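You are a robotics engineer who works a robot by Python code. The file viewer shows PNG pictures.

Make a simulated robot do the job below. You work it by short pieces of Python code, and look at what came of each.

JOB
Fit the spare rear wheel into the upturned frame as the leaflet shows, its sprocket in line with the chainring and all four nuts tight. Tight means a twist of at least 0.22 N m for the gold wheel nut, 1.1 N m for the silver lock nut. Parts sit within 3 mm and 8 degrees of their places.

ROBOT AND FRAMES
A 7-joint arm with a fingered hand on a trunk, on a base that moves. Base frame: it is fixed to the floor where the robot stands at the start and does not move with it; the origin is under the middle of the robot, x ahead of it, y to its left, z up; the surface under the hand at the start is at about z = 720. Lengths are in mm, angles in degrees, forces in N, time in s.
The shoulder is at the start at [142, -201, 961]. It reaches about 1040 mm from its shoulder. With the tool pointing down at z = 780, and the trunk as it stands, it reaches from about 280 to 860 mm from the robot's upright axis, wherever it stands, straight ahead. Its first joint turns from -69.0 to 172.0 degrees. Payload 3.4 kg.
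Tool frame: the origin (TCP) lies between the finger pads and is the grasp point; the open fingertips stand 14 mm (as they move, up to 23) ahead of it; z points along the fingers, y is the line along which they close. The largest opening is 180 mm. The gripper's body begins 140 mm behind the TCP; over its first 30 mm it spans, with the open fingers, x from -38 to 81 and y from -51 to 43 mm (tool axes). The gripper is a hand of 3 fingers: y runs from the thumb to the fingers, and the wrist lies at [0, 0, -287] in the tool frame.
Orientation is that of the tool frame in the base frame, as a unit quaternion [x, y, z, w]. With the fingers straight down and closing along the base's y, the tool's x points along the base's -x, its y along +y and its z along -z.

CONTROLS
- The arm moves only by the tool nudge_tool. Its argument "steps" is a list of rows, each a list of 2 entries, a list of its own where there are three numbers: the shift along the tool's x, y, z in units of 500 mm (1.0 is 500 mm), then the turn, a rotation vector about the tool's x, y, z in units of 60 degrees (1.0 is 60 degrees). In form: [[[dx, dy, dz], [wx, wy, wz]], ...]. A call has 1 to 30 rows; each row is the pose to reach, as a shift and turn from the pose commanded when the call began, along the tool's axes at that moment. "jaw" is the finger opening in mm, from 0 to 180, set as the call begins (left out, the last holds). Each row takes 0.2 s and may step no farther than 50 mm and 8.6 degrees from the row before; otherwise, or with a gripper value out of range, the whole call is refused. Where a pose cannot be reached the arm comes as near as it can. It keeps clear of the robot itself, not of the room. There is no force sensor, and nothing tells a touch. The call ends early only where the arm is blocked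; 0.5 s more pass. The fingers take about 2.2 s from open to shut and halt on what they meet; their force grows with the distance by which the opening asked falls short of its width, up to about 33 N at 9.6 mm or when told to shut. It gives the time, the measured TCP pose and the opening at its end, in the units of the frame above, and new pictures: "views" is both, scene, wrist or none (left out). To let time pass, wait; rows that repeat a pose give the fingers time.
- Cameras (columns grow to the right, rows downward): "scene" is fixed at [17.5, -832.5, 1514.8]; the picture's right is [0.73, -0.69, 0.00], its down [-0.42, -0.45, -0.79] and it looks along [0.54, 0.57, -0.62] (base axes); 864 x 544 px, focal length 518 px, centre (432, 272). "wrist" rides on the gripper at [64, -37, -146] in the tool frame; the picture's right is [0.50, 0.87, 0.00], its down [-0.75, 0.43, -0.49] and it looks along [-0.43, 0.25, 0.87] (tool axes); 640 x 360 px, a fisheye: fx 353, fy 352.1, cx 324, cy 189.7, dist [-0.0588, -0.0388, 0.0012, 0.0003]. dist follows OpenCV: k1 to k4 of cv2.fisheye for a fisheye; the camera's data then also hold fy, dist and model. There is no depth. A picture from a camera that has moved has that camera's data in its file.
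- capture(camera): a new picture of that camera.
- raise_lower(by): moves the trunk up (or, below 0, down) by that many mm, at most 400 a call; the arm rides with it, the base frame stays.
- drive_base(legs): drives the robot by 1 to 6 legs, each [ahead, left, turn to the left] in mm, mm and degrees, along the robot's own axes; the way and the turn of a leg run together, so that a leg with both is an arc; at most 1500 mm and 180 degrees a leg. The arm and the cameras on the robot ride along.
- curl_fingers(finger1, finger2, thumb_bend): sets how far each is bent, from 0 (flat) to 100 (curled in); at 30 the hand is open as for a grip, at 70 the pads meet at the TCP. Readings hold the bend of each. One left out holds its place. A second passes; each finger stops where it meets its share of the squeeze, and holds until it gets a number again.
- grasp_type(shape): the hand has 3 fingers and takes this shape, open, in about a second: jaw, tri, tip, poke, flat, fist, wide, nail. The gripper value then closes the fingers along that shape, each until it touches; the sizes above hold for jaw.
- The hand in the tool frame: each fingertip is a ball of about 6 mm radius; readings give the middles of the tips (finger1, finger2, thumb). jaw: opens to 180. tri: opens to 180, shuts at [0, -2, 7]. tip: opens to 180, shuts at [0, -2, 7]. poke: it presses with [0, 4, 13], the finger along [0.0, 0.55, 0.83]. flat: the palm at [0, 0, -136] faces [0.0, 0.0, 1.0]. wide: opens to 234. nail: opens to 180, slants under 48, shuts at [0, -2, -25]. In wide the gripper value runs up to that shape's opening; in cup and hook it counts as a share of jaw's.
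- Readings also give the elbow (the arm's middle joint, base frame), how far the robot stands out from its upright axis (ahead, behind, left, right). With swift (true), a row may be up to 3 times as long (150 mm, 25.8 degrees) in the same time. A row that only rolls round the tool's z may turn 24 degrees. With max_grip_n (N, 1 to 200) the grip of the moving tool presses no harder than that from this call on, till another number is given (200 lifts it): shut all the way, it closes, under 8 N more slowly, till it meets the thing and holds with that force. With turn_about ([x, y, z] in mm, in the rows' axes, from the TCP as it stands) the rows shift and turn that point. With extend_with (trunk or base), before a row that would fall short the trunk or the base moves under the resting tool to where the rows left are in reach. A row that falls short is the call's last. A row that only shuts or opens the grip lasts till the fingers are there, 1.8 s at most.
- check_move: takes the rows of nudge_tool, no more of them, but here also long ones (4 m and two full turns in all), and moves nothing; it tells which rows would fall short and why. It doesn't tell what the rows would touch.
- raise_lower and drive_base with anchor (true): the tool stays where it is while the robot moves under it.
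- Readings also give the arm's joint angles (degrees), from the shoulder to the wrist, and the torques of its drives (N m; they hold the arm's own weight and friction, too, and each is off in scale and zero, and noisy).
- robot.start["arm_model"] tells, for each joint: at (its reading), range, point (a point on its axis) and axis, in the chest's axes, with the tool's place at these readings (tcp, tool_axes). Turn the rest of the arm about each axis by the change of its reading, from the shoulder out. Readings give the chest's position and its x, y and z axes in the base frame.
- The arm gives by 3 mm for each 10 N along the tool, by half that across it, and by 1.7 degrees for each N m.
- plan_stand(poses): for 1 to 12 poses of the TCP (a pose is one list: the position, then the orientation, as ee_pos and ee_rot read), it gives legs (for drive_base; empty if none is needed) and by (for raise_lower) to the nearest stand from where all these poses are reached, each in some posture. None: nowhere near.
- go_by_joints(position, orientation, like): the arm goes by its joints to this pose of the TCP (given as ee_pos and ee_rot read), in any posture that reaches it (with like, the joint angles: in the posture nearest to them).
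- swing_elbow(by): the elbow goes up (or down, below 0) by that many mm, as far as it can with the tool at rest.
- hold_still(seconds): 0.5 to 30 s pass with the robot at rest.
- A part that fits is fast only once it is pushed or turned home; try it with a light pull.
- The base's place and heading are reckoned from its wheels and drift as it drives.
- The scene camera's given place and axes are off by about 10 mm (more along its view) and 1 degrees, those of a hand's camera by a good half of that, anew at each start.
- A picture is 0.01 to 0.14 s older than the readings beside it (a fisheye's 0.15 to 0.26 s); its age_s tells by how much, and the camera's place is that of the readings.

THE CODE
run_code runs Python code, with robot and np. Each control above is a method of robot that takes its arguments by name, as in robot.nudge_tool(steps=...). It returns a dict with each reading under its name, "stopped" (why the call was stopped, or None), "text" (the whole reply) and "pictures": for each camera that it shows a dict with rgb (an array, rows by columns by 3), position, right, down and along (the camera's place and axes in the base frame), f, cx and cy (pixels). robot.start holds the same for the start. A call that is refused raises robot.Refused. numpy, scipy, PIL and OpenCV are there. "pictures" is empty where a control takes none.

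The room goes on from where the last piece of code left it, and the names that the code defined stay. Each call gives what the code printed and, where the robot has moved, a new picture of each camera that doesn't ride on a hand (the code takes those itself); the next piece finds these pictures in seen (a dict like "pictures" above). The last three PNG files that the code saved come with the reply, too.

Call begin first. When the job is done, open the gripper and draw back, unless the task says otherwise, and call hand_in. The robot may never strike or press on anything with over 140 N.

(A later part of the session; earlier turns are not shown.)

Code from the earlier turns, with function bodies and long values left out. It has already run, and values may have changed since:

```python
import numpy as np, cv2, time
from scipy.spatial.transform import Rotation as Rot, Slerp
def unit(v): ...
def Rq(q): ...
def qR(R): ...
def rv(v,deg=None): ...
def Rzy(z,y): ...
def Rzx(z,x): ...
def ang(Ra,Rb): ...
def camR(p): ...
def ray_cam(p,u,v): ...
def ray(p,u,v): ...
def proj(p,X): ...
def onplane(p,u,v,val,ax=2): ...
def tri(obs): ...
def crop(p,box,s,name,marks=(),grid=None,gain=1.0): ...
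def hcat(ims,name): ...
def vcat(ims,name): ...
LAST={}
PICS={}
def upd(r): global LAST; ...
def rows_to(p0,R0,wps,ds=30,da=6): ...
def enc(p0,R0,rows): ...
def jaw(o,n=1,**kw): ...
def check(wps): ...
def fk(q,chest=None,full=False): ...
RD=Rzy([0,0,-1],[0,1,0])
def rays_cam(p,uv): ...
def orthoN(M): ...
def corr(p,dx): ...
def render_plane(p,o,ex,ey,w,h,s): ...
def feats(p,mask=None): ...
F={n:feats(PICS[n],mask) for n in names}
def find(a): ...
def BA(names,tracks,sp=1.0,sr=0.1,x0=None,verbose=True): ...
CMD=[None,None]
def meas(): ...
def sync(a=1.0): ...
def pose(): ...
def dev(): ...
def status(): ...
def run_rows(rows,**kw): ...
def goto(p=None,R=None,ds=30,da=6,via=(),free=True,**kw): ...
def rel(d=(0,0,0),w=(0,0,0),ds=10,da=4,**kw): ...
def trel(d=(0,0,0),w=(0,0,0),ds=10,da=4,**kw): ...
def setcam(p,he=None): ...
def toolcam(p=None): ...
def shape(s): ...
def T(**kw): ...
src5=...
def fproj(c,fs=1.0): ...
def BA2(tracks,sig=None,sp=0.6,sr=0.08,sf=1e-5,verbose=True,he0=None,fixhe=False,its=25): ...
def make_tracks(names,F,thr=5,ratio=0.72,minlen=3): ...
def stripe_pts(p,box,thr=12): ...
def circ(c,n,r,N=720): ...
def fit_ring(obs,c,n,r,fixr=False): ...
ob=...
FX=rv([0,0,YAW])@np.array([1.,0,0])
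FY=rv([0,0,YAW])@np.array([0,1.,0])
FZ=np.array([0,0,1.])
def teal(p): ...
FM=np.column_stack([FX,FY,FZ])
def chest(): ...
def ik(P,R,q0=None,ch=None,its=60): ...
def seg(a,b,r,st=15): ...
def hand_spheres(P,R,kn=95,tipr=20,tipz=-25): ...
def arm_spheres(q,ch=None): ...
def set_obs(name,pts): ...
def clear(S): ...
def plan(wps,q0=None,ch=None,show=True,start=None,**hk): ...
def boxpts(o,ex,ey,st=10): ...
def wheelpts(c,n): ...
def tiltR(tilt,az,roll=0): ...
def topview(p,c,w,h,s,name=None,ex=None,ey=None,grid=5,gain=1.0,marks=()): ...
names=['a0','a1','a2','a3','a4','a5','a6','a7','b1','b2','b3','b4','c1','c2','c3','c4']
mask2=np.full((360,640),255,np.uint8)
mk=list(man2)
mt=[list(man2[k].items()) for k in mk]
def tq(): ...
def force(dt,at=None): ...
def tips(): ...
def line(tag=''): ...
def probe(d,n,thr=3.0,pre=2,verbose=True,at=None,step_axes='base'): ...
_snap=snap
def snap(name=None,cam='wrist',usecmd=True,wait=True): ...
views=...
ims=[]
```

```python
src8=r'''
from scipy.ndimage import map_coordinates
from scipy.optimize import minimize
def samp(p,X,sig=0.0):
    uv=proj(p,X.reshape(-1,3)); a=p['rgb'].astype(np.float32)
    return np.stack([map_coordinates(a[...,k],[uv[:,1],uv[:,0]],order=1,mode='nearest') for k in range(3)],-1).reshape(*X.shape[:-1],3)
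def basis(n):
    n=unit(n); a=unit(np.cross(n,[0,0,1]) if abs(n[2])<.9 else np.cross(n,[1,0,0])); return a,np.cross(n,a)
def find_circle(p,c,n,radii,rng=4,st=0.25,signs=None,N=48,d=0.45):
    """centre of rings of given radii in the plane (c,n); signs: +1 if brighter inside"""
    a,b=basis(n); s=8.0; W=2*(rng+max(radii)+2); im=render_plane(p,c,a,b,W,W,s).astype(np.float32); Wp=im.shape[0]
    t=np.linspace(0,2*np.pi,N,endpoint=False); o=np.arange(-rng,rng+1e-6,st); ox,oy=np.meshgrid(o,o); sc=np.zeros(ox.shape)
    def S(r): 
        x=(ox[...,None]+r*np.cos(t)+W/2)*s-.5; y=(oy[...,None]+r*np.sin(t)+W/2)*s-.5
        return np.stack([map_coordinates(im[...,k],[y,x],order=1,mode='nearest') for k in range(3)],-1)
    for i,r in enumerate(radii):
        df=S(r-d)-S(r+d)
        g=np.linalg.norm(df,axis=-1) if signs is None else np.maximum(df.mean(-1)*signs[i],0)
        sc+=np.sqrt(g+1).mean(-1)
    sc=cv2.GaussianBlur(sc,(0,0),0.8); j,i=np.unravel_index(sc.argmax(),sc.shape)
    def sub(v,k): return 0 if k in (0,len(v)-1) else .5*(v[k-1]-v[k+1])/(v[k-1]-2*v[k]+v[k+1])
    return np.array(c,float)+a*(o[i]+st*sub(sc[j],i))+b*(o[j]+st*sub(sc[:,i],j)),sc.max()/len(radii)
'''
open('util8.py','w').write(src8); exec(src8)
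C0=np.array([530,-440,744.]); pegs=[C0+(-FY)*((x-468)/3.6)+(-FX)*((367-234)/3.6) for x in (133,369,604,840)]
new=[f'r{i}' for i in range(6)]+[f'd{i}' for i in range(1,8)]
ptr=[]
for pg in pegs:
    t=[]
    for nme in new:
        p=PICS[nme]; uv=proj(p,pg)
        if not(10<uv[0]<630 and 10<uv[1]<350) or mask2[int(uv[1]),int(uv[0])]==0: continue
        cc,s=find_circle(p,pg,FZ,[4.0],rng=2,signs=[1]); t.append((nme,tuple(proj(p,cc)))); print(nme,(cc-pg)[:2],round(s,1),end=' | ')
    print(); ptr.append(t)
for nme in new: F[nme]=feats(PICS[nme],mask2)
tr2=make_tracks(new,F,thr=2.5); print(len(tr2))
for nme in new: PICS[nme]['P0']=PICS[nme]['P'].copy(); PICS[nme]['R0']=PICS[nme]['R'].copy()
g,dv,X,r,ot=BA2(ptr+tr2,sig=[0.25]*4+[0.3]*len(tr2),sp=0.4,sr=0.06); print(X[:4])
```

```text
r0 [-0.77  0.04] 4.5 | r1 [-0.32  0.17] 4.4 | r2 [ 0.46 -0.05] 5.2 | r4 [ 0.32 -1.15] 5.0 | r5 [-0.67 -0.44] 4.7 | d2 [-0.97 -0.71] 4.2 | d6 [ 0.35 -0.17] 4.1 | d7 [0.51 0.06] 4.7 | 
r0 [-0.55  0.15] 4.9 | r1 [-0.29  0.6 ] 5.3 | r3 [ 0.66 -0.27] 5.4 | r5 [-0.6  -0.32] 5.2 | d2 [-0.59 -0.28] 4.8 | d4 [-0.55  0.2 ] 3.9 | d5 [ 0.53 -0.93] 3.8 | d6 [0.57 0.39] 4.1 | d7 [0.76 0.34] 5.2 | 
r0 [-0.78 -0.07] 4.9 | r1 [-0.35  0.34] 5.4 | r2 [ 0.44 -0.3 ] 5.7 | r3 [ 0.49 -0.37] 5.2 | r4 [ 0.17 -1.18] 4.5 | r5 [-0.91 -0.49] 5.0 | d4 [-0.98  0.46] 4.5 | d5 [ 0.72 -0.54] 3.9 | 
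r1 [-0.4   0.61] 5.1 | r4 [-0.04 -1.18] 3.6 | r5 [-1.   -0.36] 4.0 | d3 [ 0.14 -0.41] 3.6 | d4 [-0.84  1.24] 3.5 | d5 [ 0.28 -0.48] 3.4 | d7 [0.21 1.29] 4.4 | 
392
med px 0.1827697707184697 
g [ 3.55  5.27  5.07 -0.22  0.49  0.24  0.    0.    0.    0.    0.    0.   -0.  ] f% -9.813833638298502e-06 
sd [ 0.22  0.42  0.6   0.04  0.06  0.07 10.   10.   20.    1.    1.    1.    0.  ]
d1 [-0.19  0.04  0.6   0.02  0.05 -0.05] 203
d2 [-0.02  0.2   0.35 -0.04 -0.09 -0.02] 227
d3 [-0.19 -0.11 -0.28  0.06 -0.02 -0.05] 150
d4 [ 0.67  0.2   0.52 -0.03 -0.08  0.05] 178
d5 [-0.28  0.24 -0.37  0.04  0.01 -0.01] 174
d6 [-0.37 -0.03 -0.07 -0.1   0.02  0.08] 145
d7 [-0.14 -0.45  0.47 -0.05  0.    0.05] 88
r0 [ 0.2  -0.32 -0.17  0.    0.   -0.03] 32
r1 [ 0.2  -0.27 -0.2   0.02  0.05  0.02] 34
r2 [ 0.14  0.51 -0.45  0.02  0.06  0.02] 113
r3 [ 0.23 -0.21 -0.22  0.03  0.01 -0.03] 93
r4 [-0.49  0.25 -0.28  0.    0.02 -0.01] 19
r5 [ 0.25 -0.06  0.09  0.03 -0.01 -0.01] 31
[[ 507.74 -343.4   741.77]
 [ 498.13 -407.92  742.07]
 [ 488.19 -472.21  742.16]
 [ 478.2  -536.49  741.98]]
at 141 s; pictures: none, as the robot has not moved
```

```python
HE=g[:6].copy()
src5=src5.replace("pv=np.tile([sp]*3+[sr]*3,nv)","pv=np.concatenate([([sp]*3+[sr]*3) if not PICS[n].get('loose') else [1.5]*3+[.5]*3 for n in names])"); open('util5.py','w').write(src5); exec(src5)
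for nme in names: PICS[nme]['loose']=True
for nme in names+new:
    p=PICS[nme]; p['P']=p['P0'].copy(); p['R']=p['R0'].copy(); setcam(p)
allt=make_tracks(names+new,F,thr=4); print(len(allt))
g,dv,X,r,ot=BA2(mt+ptr+allt,sig=[0.5]*len(mt)+[0.25]*4+[0.3]*len(allt),sp=0.4,sr=0.06,verbose=False); print(g)
HE=g[:6].copy(); SC=g[6:12].copy()
for nme in names+new:
    p=PICS[nme]; p['P']=p['P0']+dv[nme][:3]; p['R']=rv(dv[nme][3:])@p['R0']; setcam(p)
KP={k:X[j] for j,k in enumerate(mk)}
for k in mk: print(k,KP[k])
print(X[len(mt):len(mt)+4])
S1=corr(robot.start['pictures']['scene'],SC); S1['rgb']=PICS['S1']['rgb']; PICS['S1']=S1
ob=[(S1,ob[0][1]),(PICS['b4'],ob[1][1]),(PICS['b2'],ob[2][1])]
c,n,r,e=fit_ring(ob,(702,187,947),FY,155); print(c,n,r,e,np.degrees(np.arctan2(n[0],n[1])))
WHEEL_C=c+n*21
# look behind the robot
goto([420,-480,1000],RD); goto([400,-480,1050],rv([0,0,150])@RD,via=[([400,-480,1050],rv([0,0,75])@RD)],da=8); goto(None,rv([0,25,0])@pose()[1]); status()
crop(snap('back'),(0,0,640,360),2,'w.png')
```

```text
1161
[  3.34   5.76   4.8   -0.2    0.51   0.28   4.15   0.08 -12.54  -0.98  -0.09   0.69  -0.  ]
washerA [435.92 -89.6  721.94]
goldA [ 548.85 -129.21  726.8 ]
capA [ 403.76 -256.69  728.57]
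capB [ 418.01 -364.47  735.43]
silvA [ 418.25 -486.12  734.7 ]
goldB [ 458.01 -614.61  726.49]
silvB [ 410.7  -591.69  726.94]
washerB [ 609.77 -454.35  722.4 ]
Rlo [ 438.37 -192.06  977.87]
Rup [ 453.57 -194.57  993.53]
Llo [460.   -51.72 977.74]
Lup [474.79 -54.25 993.64]
scr1 [ 726.44 -226.83  727.71]
scr2 [ 743.58 -106.91  728.96]
ring [ 571.4  -344.85  743.9 ]
goldBtop [ 458.3  -614.79  727.91]
silvBtop [ 411.05 -591.71  728.71]
silvAtop [ 419.34 -486.06  734.92]
peg [ 429.83 -463.08  742.75]
bc1 [ 369.45 -564.25  727.54]
bc2 [ 616.15 -320.99  729.11]
bc3 [ 410.23 -288.92  727.35]
[[ 507.81 -343.56  742.61]
 [ 498.2  -407.97  742.93]
 [ 488.23 -472.1   742.87]
 [ 478.23 -536.29  742.72]]
[700.69 184.14 943.16] [ 0.15  0.99 -0.  ] 154.5930386143312 0.5057248369791358 8.849496121953445
t 148.5 pos [ 398.1 -479.2 1048.8] z [-0.4   0.   -0.92] y [-0.46 -0.86  0.2 ] dev [-1.55  0.48 -0.95] [-0.01 -1.41 -0.17] open 99.6 q [27.5, 146.8, -14.0, 81.0, -40.5, 115.3, -78.2] elbow [155.0, -420.3, 1279.3]
at 149 s; pictures: scene, w.png
```

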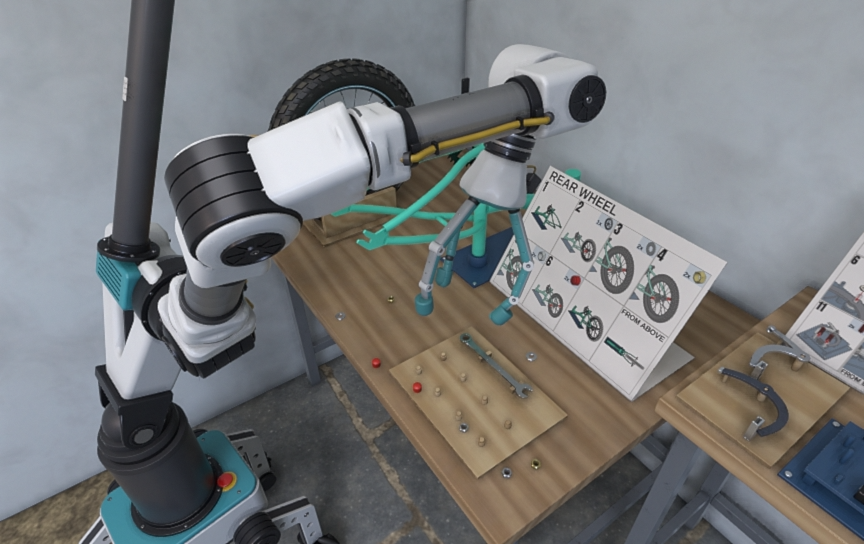

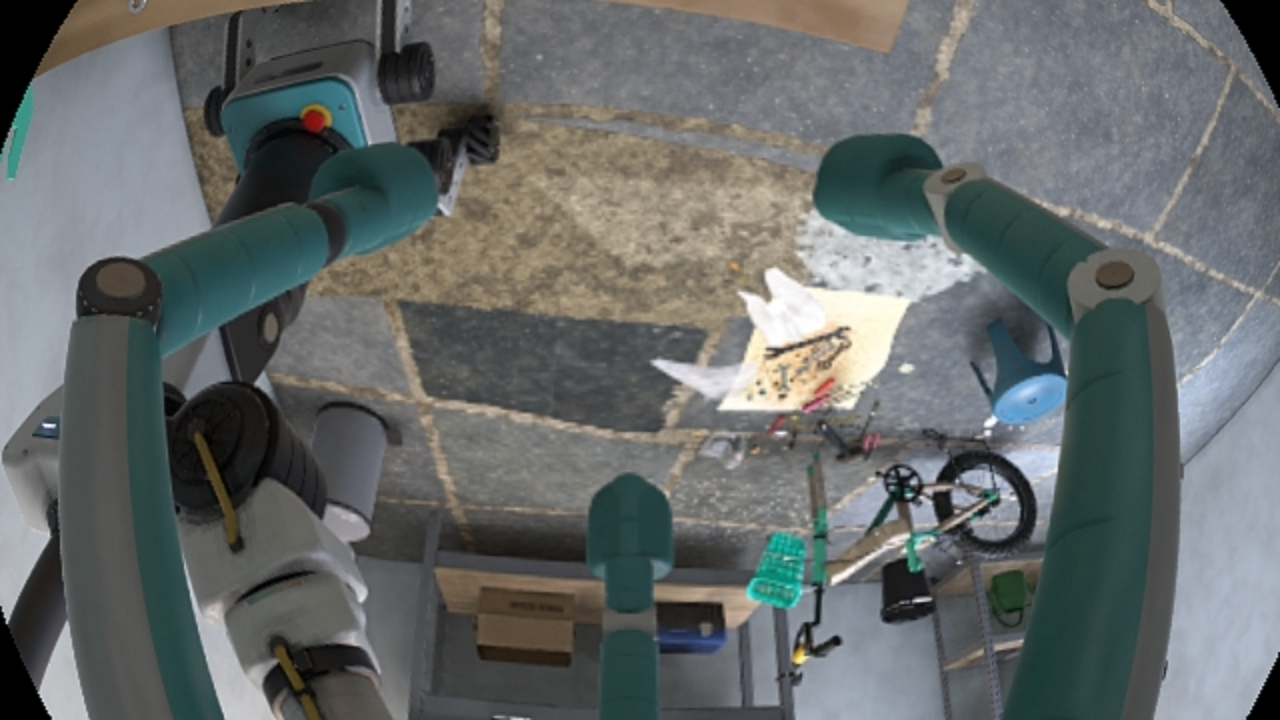

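```python
pb=PICS['back']
for nm,uv in [('bin',(175,203)),('paper',(330,180)),('shelf',(215,255))]: print(nm,onplane(pb,*uv,0))
FO=np.array([468.5,-124.8,972.5])
goto([430,-480,1020],rv([0,0,150])@RD); goto([430,-480,1020],rv([0,0,60])@RD,da=8)
# tool z along +FY; camera (at tool +x,-y) above the axis
CAMD=unit([64,-37,0])
def axR(side,camang):
    """tool along the axle pointing at the frame; camang: where the camera sits, 0 = above, +90 = towards the robot"""
    z=FY*(1 if side=='R' else -1); cd=FZ*np.cos(np.radians(camang))-FX*np.sin(np.radians(camang))
    return Rzx(z,cd)@rv([0,0,30])
R=axR('R',0); print(R@CAMD)
for ca in (-60,0,60):
    R=axR('R',ca); Pp=FO-FY*190; print(check([(Pp,R)])); plan([(Pp,R)],kn=95,tipz=7,tipr=56)
```

```text
bin [-1158.99   426.34     0.  ]
paper [-947.53 -528.59    0.  ]
shelf [-1874.24   349.74     0.  ]
[-0.  0.  1.]
every row is in reach
fingertips at the last pose, as now bent (base frame): [[490.0, -313.0, 944.0], [394.0, -298.0, 942.0], [441.0, -305.0, 1027.0]]
ikerr 0.0 q [ 135.  111. -112.  111.   -8.   81.  -90.] {'palm': (199, 'table'), 'cam': (242, 'frame'), 'fing': (115, 'frame'), 'upper': (236, 'frame'), 'elbow': (245, 'table'), 'fore': (166, 'table'), 'wrist': (149, 'table')}
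every row is in reach
fingertips at the last pose, as now bent (base frame): [[489.0, -313.0, 1000.0], [443.0, -305.0, 915.0], [394.0, -298.0, 998.0]]
ikerr 0.0 q [ 167.  117. -131.  109.  -19.   84. -135.] {'palm': (199, 'table'), 'cam': (252, 'frame'), 'fing': (118, 'frame'), 'upper': (212, 'table'), 'elbow': (184, 'table'), 'fore': (119, 'table'), 'wrist': (150, 'table')}
every row is in reach
fingertips at the last pose, as now bent (base frame): [[441.0, -305.0, 1027.0], [491.0, -313.0, 944.0], [395.0, -298.0, 942.0]]
ikerr 1.3 q [ 20. 141. -57. 119.  34. 102.  87.] {'palm': (199, 'table'), 'cam': (255, 'frame'), 'fing': (115, 'frame'), 'upper': (226, 'frame'), 'elbow': (333, 'frame'), 'fore': (197, 'table'), 'wrist': (173, 'table')}
at 154 s; pictures: scene
```

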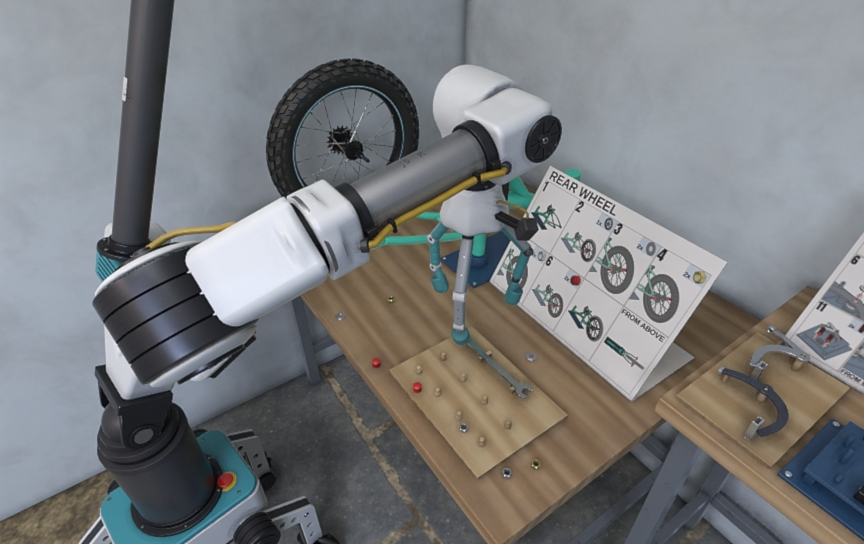

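```python
def rollroom():
    for l in LAST['text'].split('\n'):
        if 'joints allow' in l: return l
R=axR('R',180); Pp=FO-FY*190
plan([([435,-400,1000],rv([45,0,0])@pose()[1]),(Pp,R)],kn=95,tipz=7,tipr=56)
goto(Pp,R,via=[([435,-400,1000],rv([45,0,0])@pose()[1])]); status(); print(rollroom())
goto(FO-FY*130,R); snap('e0'); status()
crop(PICS['e0'],(0,0,640,360),2,'w.png')
```

```text
ikerr 0.0 q [ 78. 115. -75. 114.  10.  82.   7.] {'palm': (199, 'table'), 'cam': (146, 'table'), 'fing': (115, 'frame'), 'upper': (236, 'frame'), 'elbow': (335, 'table'), 'fore': (197, 'table'), 'wrist': (152, 'table')}
t 157.4 pos [ 441.9 -312.4  970.2] z [0.15 0.99 0.  ] y [-0.87  0.13  0.48] dev [ 1.48  0.18 -1.72] [ 0.04 -0.94  0.09] open 99.6 q [76.9, 114.9, -73.9, 115.5, 10.0, 80.7, 5.4] elbow [40.3, -558.7, 1048.7]
joints allow a turn about the tool's z of: [210.0, -200.0]
t 159.0 pos [ 449.5 -254.1  970. ] z [ 0.15  0.99 -0.  ] y [-0.86  0.13  0.49] dev [ 0.41 -0.63 -1.9 ] [-0.15 -0.62  0.1 ] open 99.6 q [76.6, 113.7, -71.8, 123.8, 10.4, 70.9, 5.8] elbow [49.1, -564.9, 1047.1]
at 159 s; pictures: scene, w.png
```

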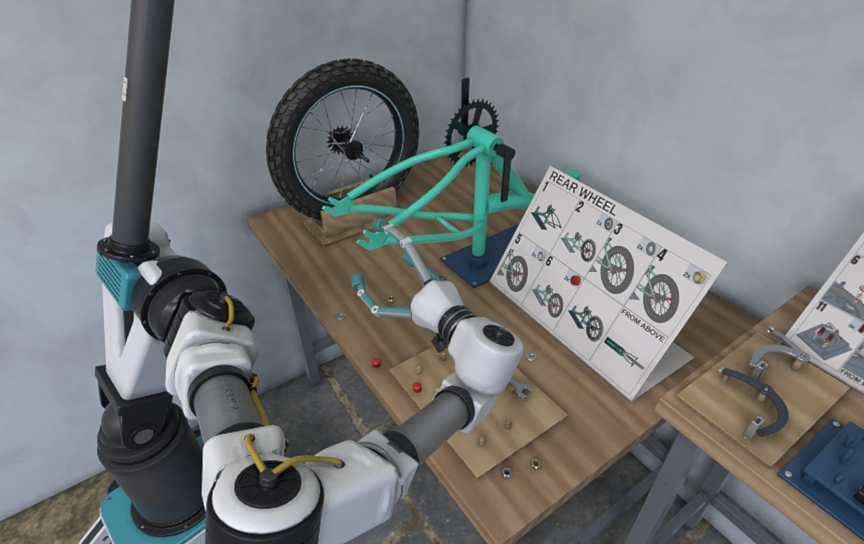

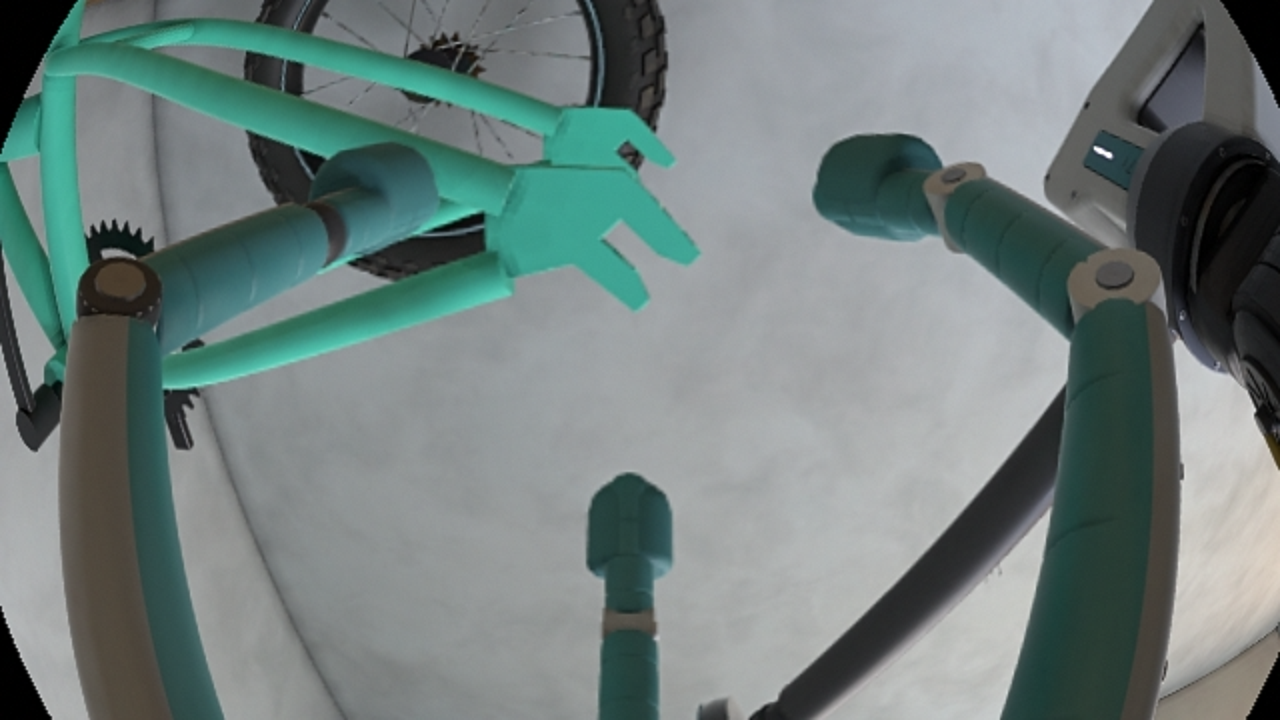

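```python
def sync(a=1.0,ar=None):
    p,R=meas(); ar=min(1,2*a) if ar is None else ar
    if CMD[0] is None or a>=1: CMD[0],CMD[1]=p,R
    else:
        CMD[0]=CMD[0]+a*(p-CMD[0]); CMD[1]=CMD[1]@rv(ar*Rot.from_matrix(CMD[1].T@R).as_rotvec(degrees=True))
def resync():
    p=snap(usecmd=False); CMD[0],CMD[1]=p['P'].copy(),p['R'].copy()
resync(); goto(FO-FY*130,axR('R',180),free=False); snap('e0')
for i,w in enumerate([70,70,-210,-70]):
    trel(w=[0,0,w],da=15); snap(f'e{i+1}'); status()
trel(w=[0,0,140],da=15)
ims=[]
for i in range(5):
    p=PICS[f'e{i}']; ims.append(hcat([topview(p,FO-FY*73.5+FX*10,90,80,5,ex=FX,ey=-FZ,grid=10),topview(p,FO+FY*68+FX*10,90,80,5,ex=FX,ey=-FZ,grid=10)],None))
vcat([hcat(ims[:2],None),hcat(ims[2:4],None),ims[4]],'c1.png')
```

```text
t 162.3 pos [ 448.  -251.8  975.3] z [0.15 0.99 0.  ] y [ 0.18 -0.03  0.98] dev [-0.95  1.52  2.8 ] [ 0.14  0.24 -0.15] open 99.6 q [57.2, 120.8, -60.5, 126.1, 19.7, 74.2, 65.4] elbow [60.6, -542.4, 1111.7]
t 164.4 pos [ 447.5 -252.2  974.9] z [0.15 0.99 0.  ] y [ 0.97 -0.15  0.17] dev [-1.45  1.12  2.4 ] [0.07 0.09 0.02] open 99.6 q [36.7, 132.3, -53.3, 127.7, 30.2, 82.8, 119.9] elbow [111.5, -502.7, 1200.5]
time_s: 166.0
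ee_pos: [448.7, -253.4, 974.0]
ee_rot: [0.695, 0.127, 0.236, -0.668]
opening: 99.6
shape: jaw
bend: [48.0, 48.0, 48.0]
fingertips: [[47.7, 28.0, 6.8], [-48.4, 27.9, 7.2], [0.0, -55.9, 6.9]]
joint angles: [17.7, 147.4, -53.2, 129.1, 39.3, 97.1, 172.7]
joint torques: [6.72, 12.56, 2.98, -4.61, 0.73, 0.79, 0.09]
elbow: [197.6, -431.2, 1266.7]
out of reach, approached as far as the arm can: row 5 (row 5: joint 2, 7 at its end (1 is at the shoulder); short by 1.0 mm and 5.0 degrees)
joints allow a turn about the tool's z of: [0.0, -360.0]
trunk travel left (down, up): [-75.0, 467.0]
robot x, y, heading: [3.0, -1.5, -0.0]
stands out: [524.0, 255.0, 236.0, 581.0]
chest position: [126.2, -4.2, 968.3]
chest axes: [[0.9095, 0.002, -0.4157], [0.0, 1.0, 0.0049], [0.4157, -0.0045, 0.9095]]
t 166.5 pos [ 448.9 -252.9  974.4] z [0.16 0.99 0.  ] y [ 0.49 -0.07 -0.87] dev [0.2 0.5 0.4] [ 0.05 -0.1   0.09] open 99.6 q [17.6, 147.3, -53.0, 129.1, 39.4, 97.0, 172.6] elbow [201.0, -425.0, 1264.7]
t 168.6 pos [ 447.9 -252.7  975. ] z [0.15 0.99 0.01] y [ 0.97 -0.15  0.17] dev [-0.8  0.7  1. ] [ 0.34 -0.22  0.39] open 99.6 q [42.7, 127.8, -54.9, 127.2, 27.0, 79.5, 124.7] elbow [92.4, -524.1, 1167.6]
time_s: 170.8
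ee_pos: [447.2, -253.5, 972.8]
ee_rot: [0.693, 0.129, 0.236, -0.669]
opening: 99.6
shape: jaw
bend: [48.0, 48.0, 48.0]
fingertips: [[47.7, 28.0, 6.8], [-48.4, 27.9, 7.2], [0.0, -55.9, 6.9]]
joint angles: [17.3, 147.3, -53.0, 129.2, 39.4, 97.0, 172.3]
joint torques: [7.8, 13.32, 2.84, -4.03, 0.65, 0.62, 0.07]
elbow: [198.4, -432.1, 1263.1]
out of reach, approached as far as the arm can: row 6 (row 6: joint 2, 7 at its end (1 is at the shoulder); short by 1.0 mm and 14.0 degrees)
joints allow a turn about the tool's z of: [0.0, -360.0]
trunk travel left (down, up): [-75.0, 467.0]
robot x, y, heading: [2.9, -1.5, -0.0]
stands out: [524.0, 255.0, 236.0, 581.0]
chest position: [127.3, -6.2, 968.8]
chest axes: [[0.9097, 0.0023, -0.4152], [-0.0001, 1.0, 0.0055], [0.4152, -0.005, 0.9097]]
at 171 s; pictures: scene, c1.png
```

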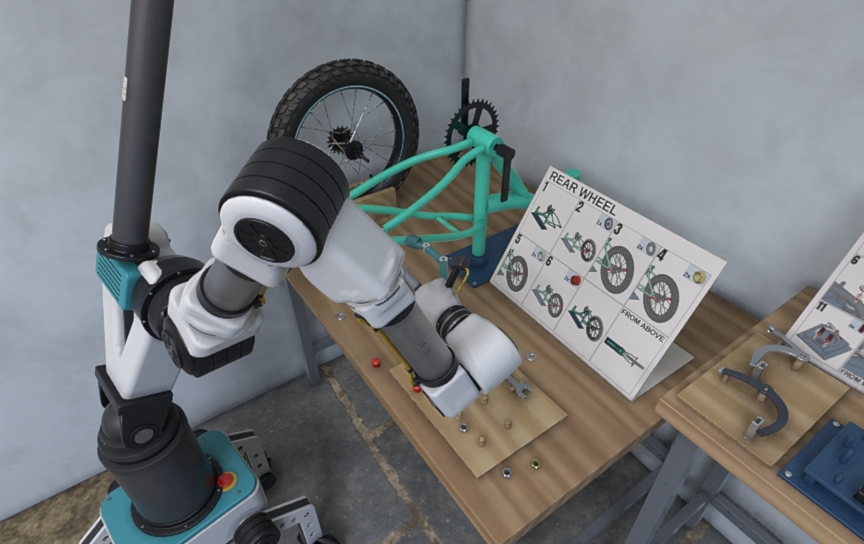

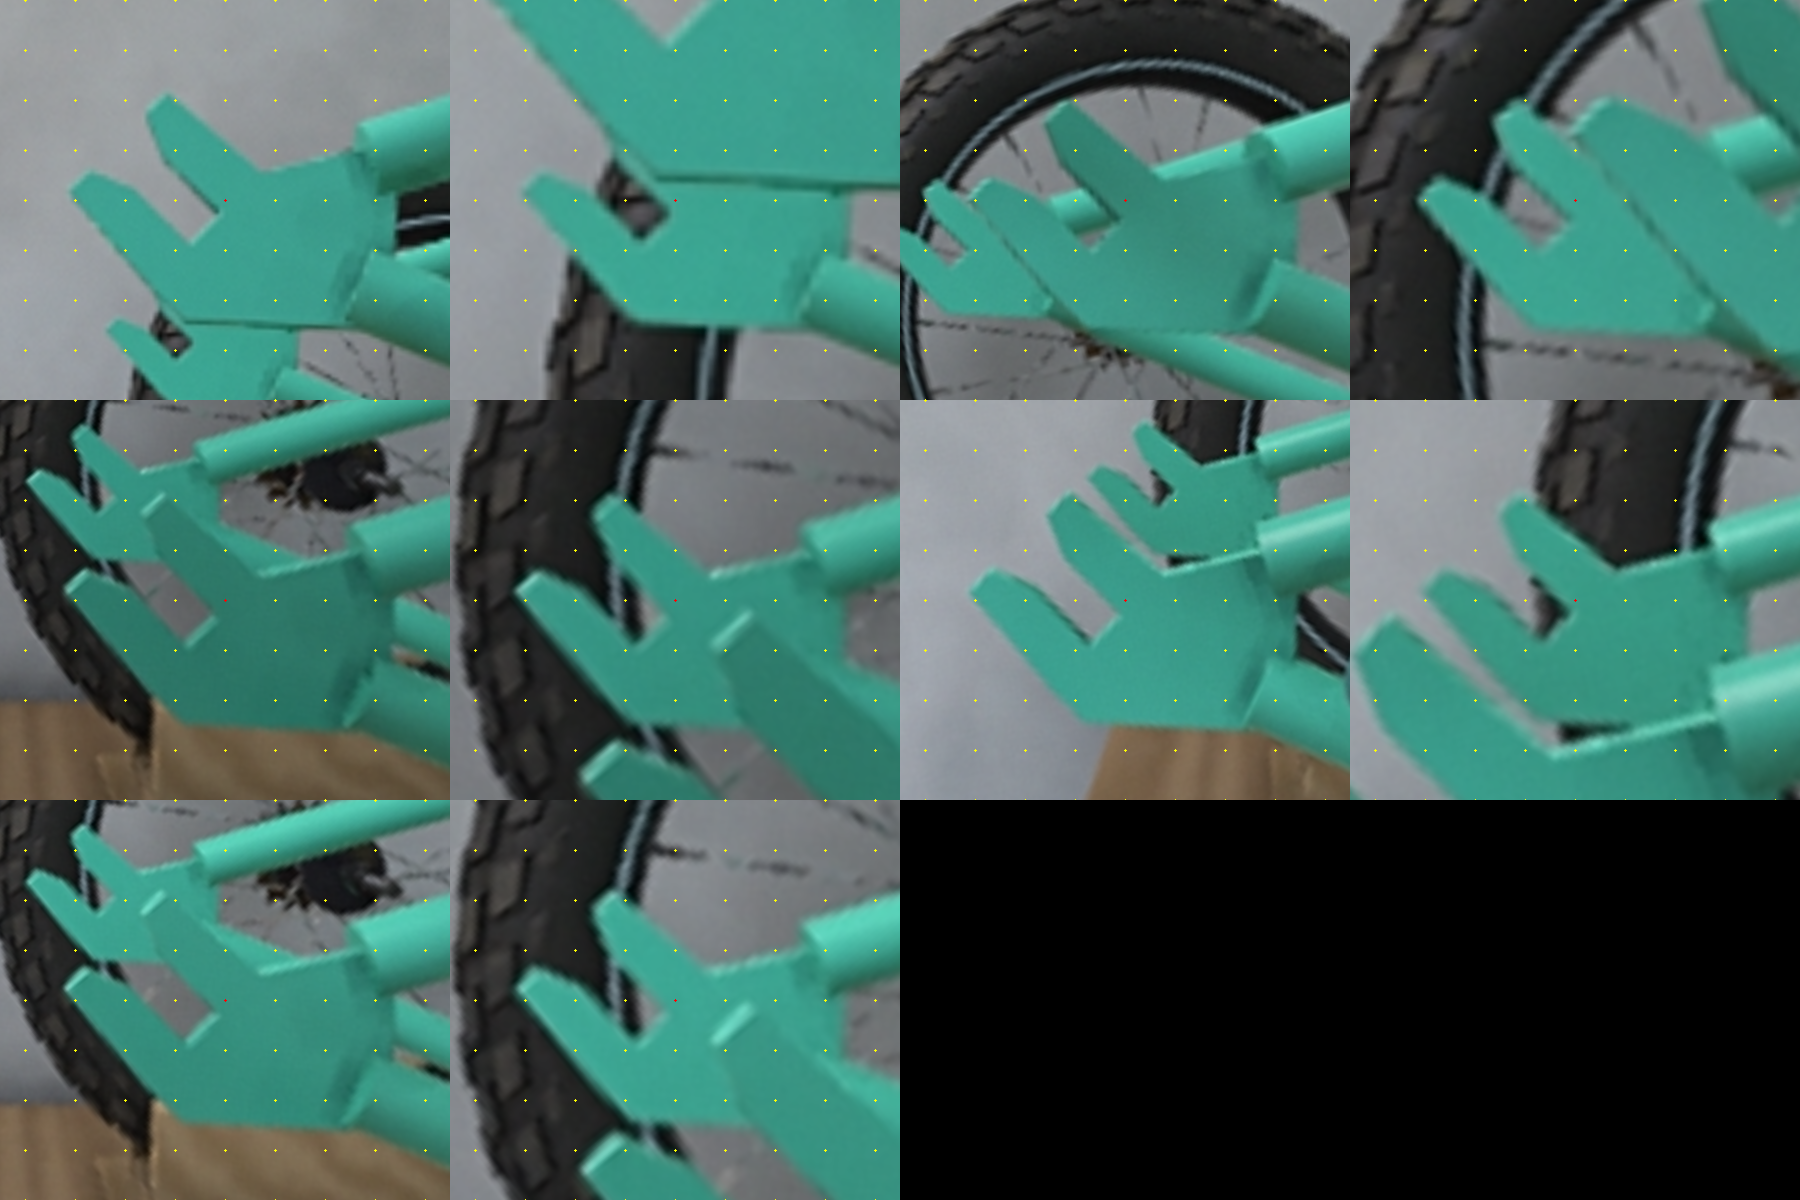

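```python
src9=r'''
def roll(deg,da=15,adv=0.0,about=(0,0,0),**kw):
    """turn about the tool's z (through the point about, tool axes), advancing adv mm in all"""
    p0,R0=pose(); n=max(1,int(np.ceil(abs(deg)/da-1e-6))); c=np.array(about,float); rows=[]
    for i in range(1,n+1):
        Rz=rv([0,0,deg*i/n]); rows.append((p0+R0@(c-Rz@c+[0,0,adv*i/n]),R0@Rz))
    return run_rows(rows,**kw)
def fu(X): return (np.array(X,float)-FO)@FM
def fw(u,v,z): return FO+FM@np.array([u,v,z],float)
def drive(legs,**kw):
    r=upd(robot.drive_base(legs=legs,**kw)); print('base',r['robot x, y, heading'],r['stopped']); sync(); resync(); return r
def trunk(by,**kw):
    r=upd(robot.raise_lower(by=by,**kw)); print('trunk',r['trunk travel left (down, up)'],r['chest position'],r['stopped']); sync(); resync(); return r
'''
open('util9.py','w').write(src9); exec(src9)
FO=FO+FM@[2.1,0,-2.9]; print(FO)
resync()
trel([0,0,-70],ds=20); roll(-185); status()
goto([430,-480,1000],rv([0,0,60])@RD,via=[([435,-400,1000],rv([45,0,0])@rv([0,0,60])@RD)]); status()
drive([[-170,40,0]]); status()
for k in ('washerA','goldA','capA','capB','silvA','goldB','silvB','bc1','bc2','bc3','ring'): print(k,fu(KP[k]))
```

```text
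[ 470.58 -125.12  969.6 ]
t 176.4 pos [ 437.4 -320.   972.7] z [0.15 0.99 0.01] y [-0.57  0.08  0.82] dev [ 0.37  1.9  -0.15] [0.18 0.12 0.09] open 99.6 q [78.4, 115.3, -75.3, 114.6, 9.8, 82.0, 32.0] elbow [37.8, -562.2, 1048.6]
t 180.4 pos [ 431.5 -480.2  999.9] z [-0.  0. -1.] y [-0.87  0.5   0.  ] dev [ 1.12 -0.15 -0.08] [ 0.07  0.11 -0.05] open 99.6 q [45.7, 129.9, -8.9, 94.2, -51.4, 102.0, 27.4] elbow [79.4, -500.1, 1197.9]
base [-173.1, 37.1, -0.2] None
t 183.2 pos [ 257.  -440.4  999. ] z [-0.  0. -1.] y [-0.87  0.5   0.  ] dev [-0.41  0.23 -0.62] [ 0.02 -0.04  0.02] open 99.6 q [45.7, 129.9, -8.9, 94.2, -51.4, 101.9, 27.5] elbow [-91.1, -459.0, 1200.0]
washerA [ -39.6    29.9  -247.66]
goldA [  78.      7.72 -242.8 ]
capA [ -46.27 -140.13 -241.03]
capB [ -15.97 -244.53 -234.17]
silvA [   2.56 -364.77 -234.9 ]
goldB [  61.2  -485.82 -243.11]
silvB [  10.98 -470.27 -242.66]
bc1 [ -33.93 -449.34 -242.06]
bc2 [ 173.38 -171.75 -240.49]
bc3 [ -35.02 -171.02 -242.25]
ring [ 132.73 -202.07 -225.7 ]
at 183 s; pictures: scene
```

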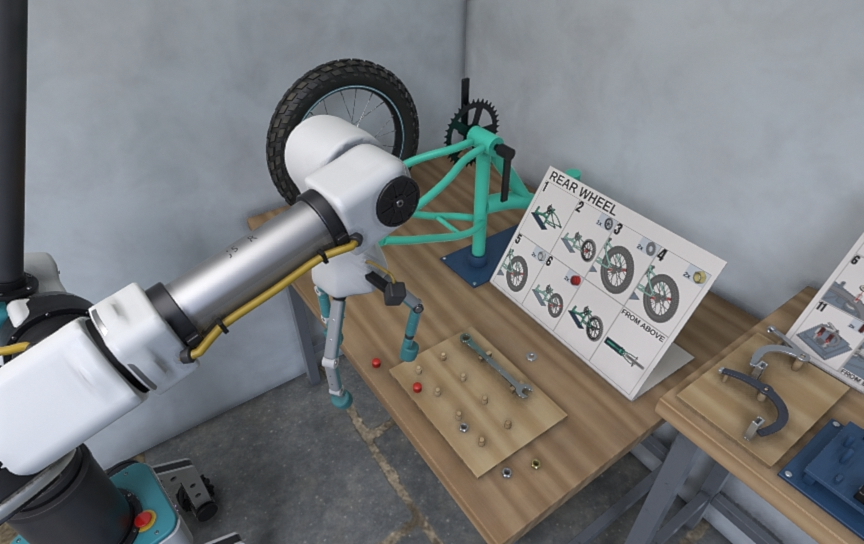

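```python
PEGS=X[len(mt):len(mt)+4].copy()
Rc=rv([0,0,20])@RD
plan([([400,-300,900],Rc),(KP['capA']+[0,0,70],Rc),([403.8,-256.7,736],Rc)],kn=80,tipz=7,tipr=25)
goto([420,-330,830],Rc,via=[([400,-350,900],Rc)]); p=snap('f0'); status()
for pg in PEGS[:2]:
    cc,s=find_circle(p,pg,FZ,[4.0],rng=10,st=.4,signs=[1]); print(cc-pg,s)
crop(p,(0,0,640,360),2,'w.png',marks=proj(p,np.vstack([PEGS,KP['capA'],KP['capB'],KP['washerA'],KP['goldA'],KP['ring']])))
```

```text
ikerr 0.0 q [ -2. 146.   2. 109. -43.  50.  86.] {'palm': (24, 'frame'), 'cam': (126, 'frame'), 'fing': (17, 'table'), 'upper': (347, 'frame'), 'elbow': (357, 'frame'), 'fore': (34, 'frame'), 'wrist': (12, 'frame')}
t 186.8 pos [ 418.9 -332.7  829.6] z [ 0.   -0.01 -1.  ] y [-0.34  0.94 -0.01] dev [-1.18 -2.3  -0.1 ] [-0.17 -0.03 -0.04] open 99.6 q [6.2, 134.0, 8.3, 97.4, -49.5, 72.8, 81.7] elbow [84.2, -434.2, 1205.5]
[-1.63  0.05  0.  ] 4.406173134859642
[-3.25  0.26  0.  ] 2.8868935309093566
at 187 s; pictures: scene, w.png
```

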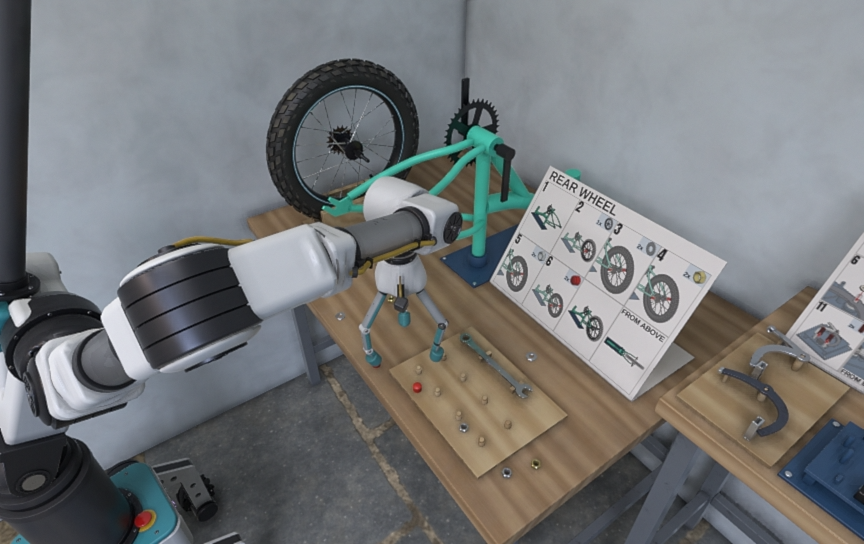

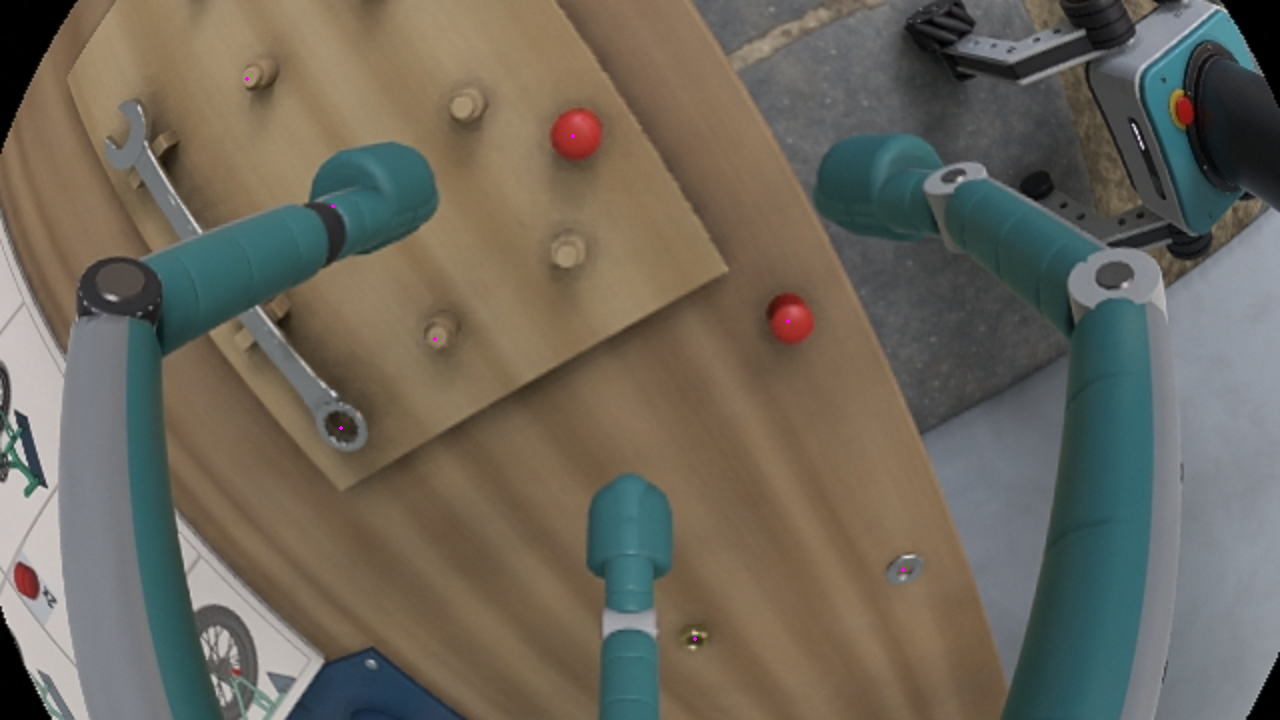

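```python
def redblob(p,near,rad=45):
    a=p['rgb'].astype(float); s=(a[...,0]-1.0*np.maximum(a[...,1],a[...,2]))/(a[...,0]+10)
    m=(s>0.45).astype(np.uint8); n,lab,st,cen=cv2.connectedComponentsWithStats(m); uv=proj(p,near)
    i=min([k for k in range(1,n) if st[k,4]>30],key=lambda k:np.linalg.norm(cen[k]-uv)); return cen[i],st[i]
Rc=rv(FX,4)@rv([0,0,20])@RD   # top leans to -y
print(Rc[:,2])
jaw(40,2)
c0=KP['capA']+[-1.5,0,0]
plan([(c0+[0,0,45],Rc),([c0[0],c0[1],735],Rc)],kn=80,tipz=7,tipr=25)
goto(c0-Rc[:,2]*45,Rc,ds=15); p=snap('f1'); status()
uv,st=redblob(p,c0); print(uv,st,onplane(p,*uv,728))
uv0,_=redblob(PICS['f0'],c0); print(tri([(p,*uv),(PICS['f0'],*uv0)]))
crop(p,(220,60,420,220),5,'w.png',marks=[uv]+list(proj(toolcam(),tips())),grid=10)
```

```text
[ 0.01  0.07 -1.  ]
ikerr 0.0 q [ -3. 134.  10. 108. -52.  57.  91.] {'palm': (39, 'frame'), 'cam': (136, 'table'), 'fing': (13, 'table'), 'upper': (356, 'frame'), 'elbow': (373, 'frame'), 'fore': (51, 'frame'), 'wrist': (27, 'frame')}
t 191.0 pos [ 400.3 -260.3  773.4] z [ 0.01  0.07 -1.  ] y [-0.34  0.94  0.06] dev [-1.09 -0.41 -0.12] [ 0.07 -0.1   0.02] open 38.4 q [2.3, 134.1, 9.8, 107.6, -49.5, 61.7, 89.7] elbow [98.7, -435.7, 1198.6]
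[313.26 126.87] [299 110  30  34 815] [ 402.64 -256.7   728.  ]
(array([ 402.5 , -256.92,  728.93]), [0.2, 0.2])
at 191 s; pictures: scene, w.png
```

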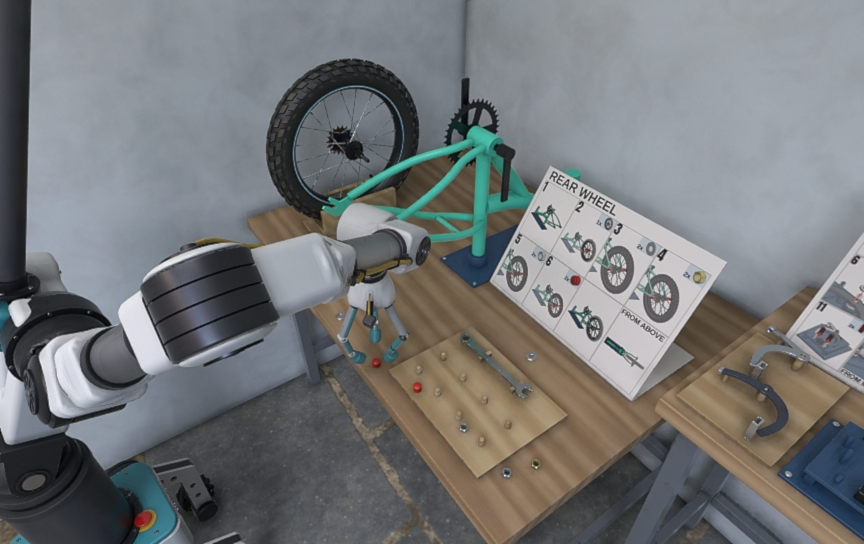

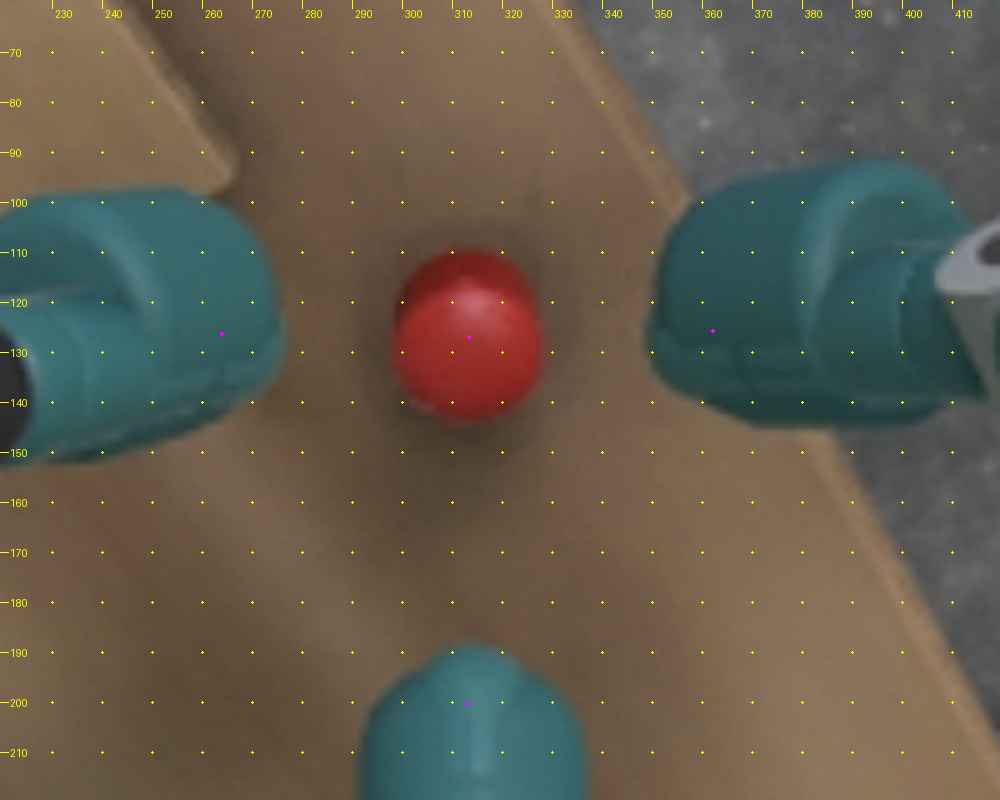

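```python
roll(-61); Rc=pose()[1]
p=snap('f2'); uv,st=redblob(p,c0); c1=onplane(p,*uv,728.5); print(c1)
tgt=np.array([c1[0],c1[1],730.0])-Rc@[0,0,7.3]
goto(tgt-Rc[:,2]*8,Rc,ds=8,free=False); t0=tq(); goto(tgt,Rc,ds=2,free=False); print(force(tq()-t0)); 
a=crop(snap(),(220,60,420,220),4,None)
jaw(0,3,max_grip_n=6); line()
b=crop(snap('capheld'),(220,60,420,220),4,None); hcat([a,b],'w.png')
```

```text
[ 401.9  -256.94  728.5 ]
[-0.2   0.16  0.52]
 cmd [ 401.83 -257.45  737.28] dev [ 1.07 -0.45  0.72] tq [14.58 10.35  8.14 -4.28  1.08 -0.08  0.06] tips [ 5.   2.9  6.7 -4.4  3.6  8.3 -0.5 -3.8  7.1] o 0.0
at 199 s; pictures: scene, w.png
```

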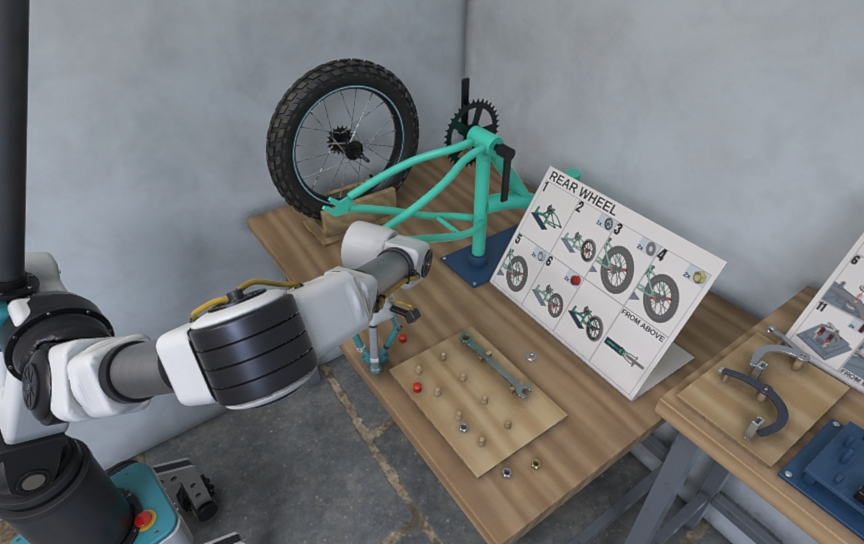

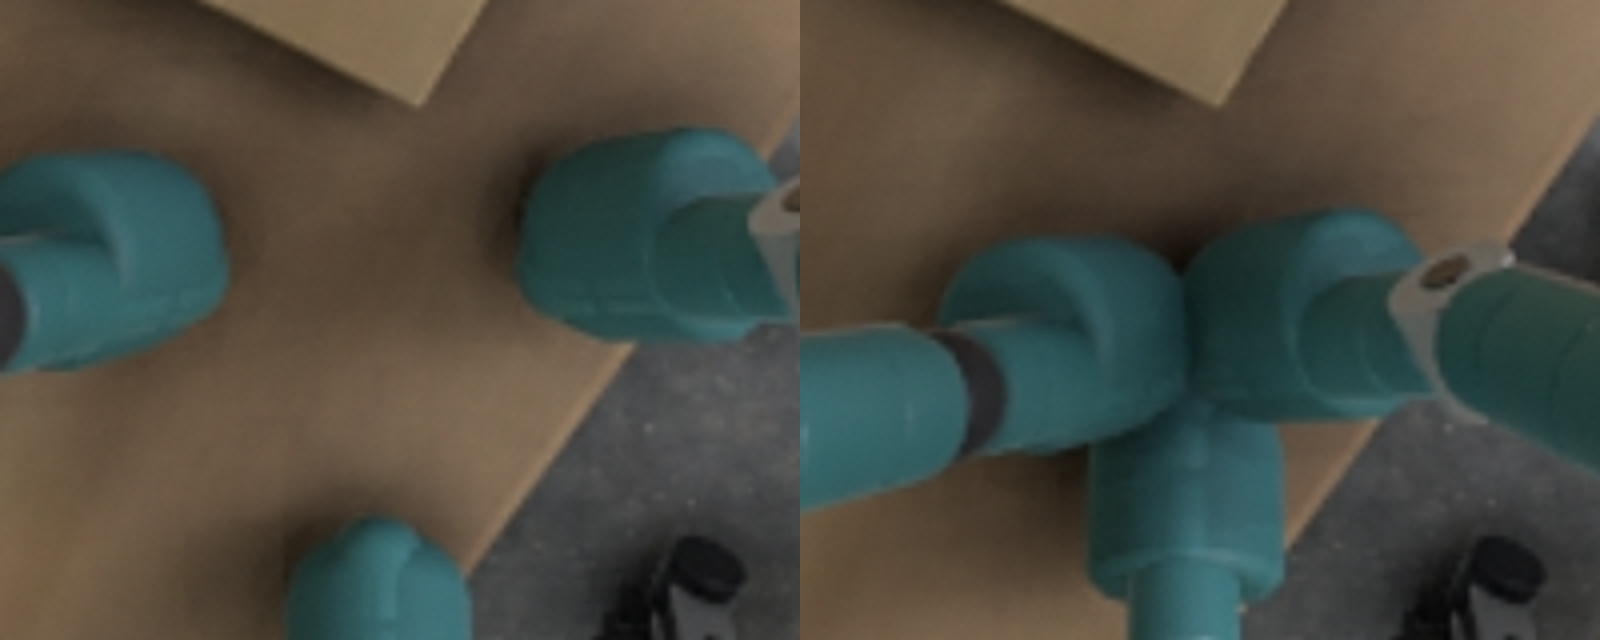

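```python
a=crop(PICS['capheld'],(0,0,640,360),1.5,None); b=crop(PICS['f2'],(0,0,640,360),1.5,None); hcat([b,a],'c1.png')
jaw(60,2); trel([0,0,-60],ds=10); p=snap('f3'); q=snap('S2',cam='scene')
uvs,_=redblob(q,onplane(q,403,338,728)); c2=onplane(q,*uvs,728); print(uvs,c2,fu(c2))
crop(p,(0,0,640,360),2,'w.png',marks=[proj(p,c2)]); crop(q,(340,280,460,400),8,'s.png')
```

```text
[402.15 337.93] [ 486.73 -242.79  728.  ] [  33.67 -113.9  -241.6 ]
at 202 s; pictures: scene, c1.png, w.png, s.png
```

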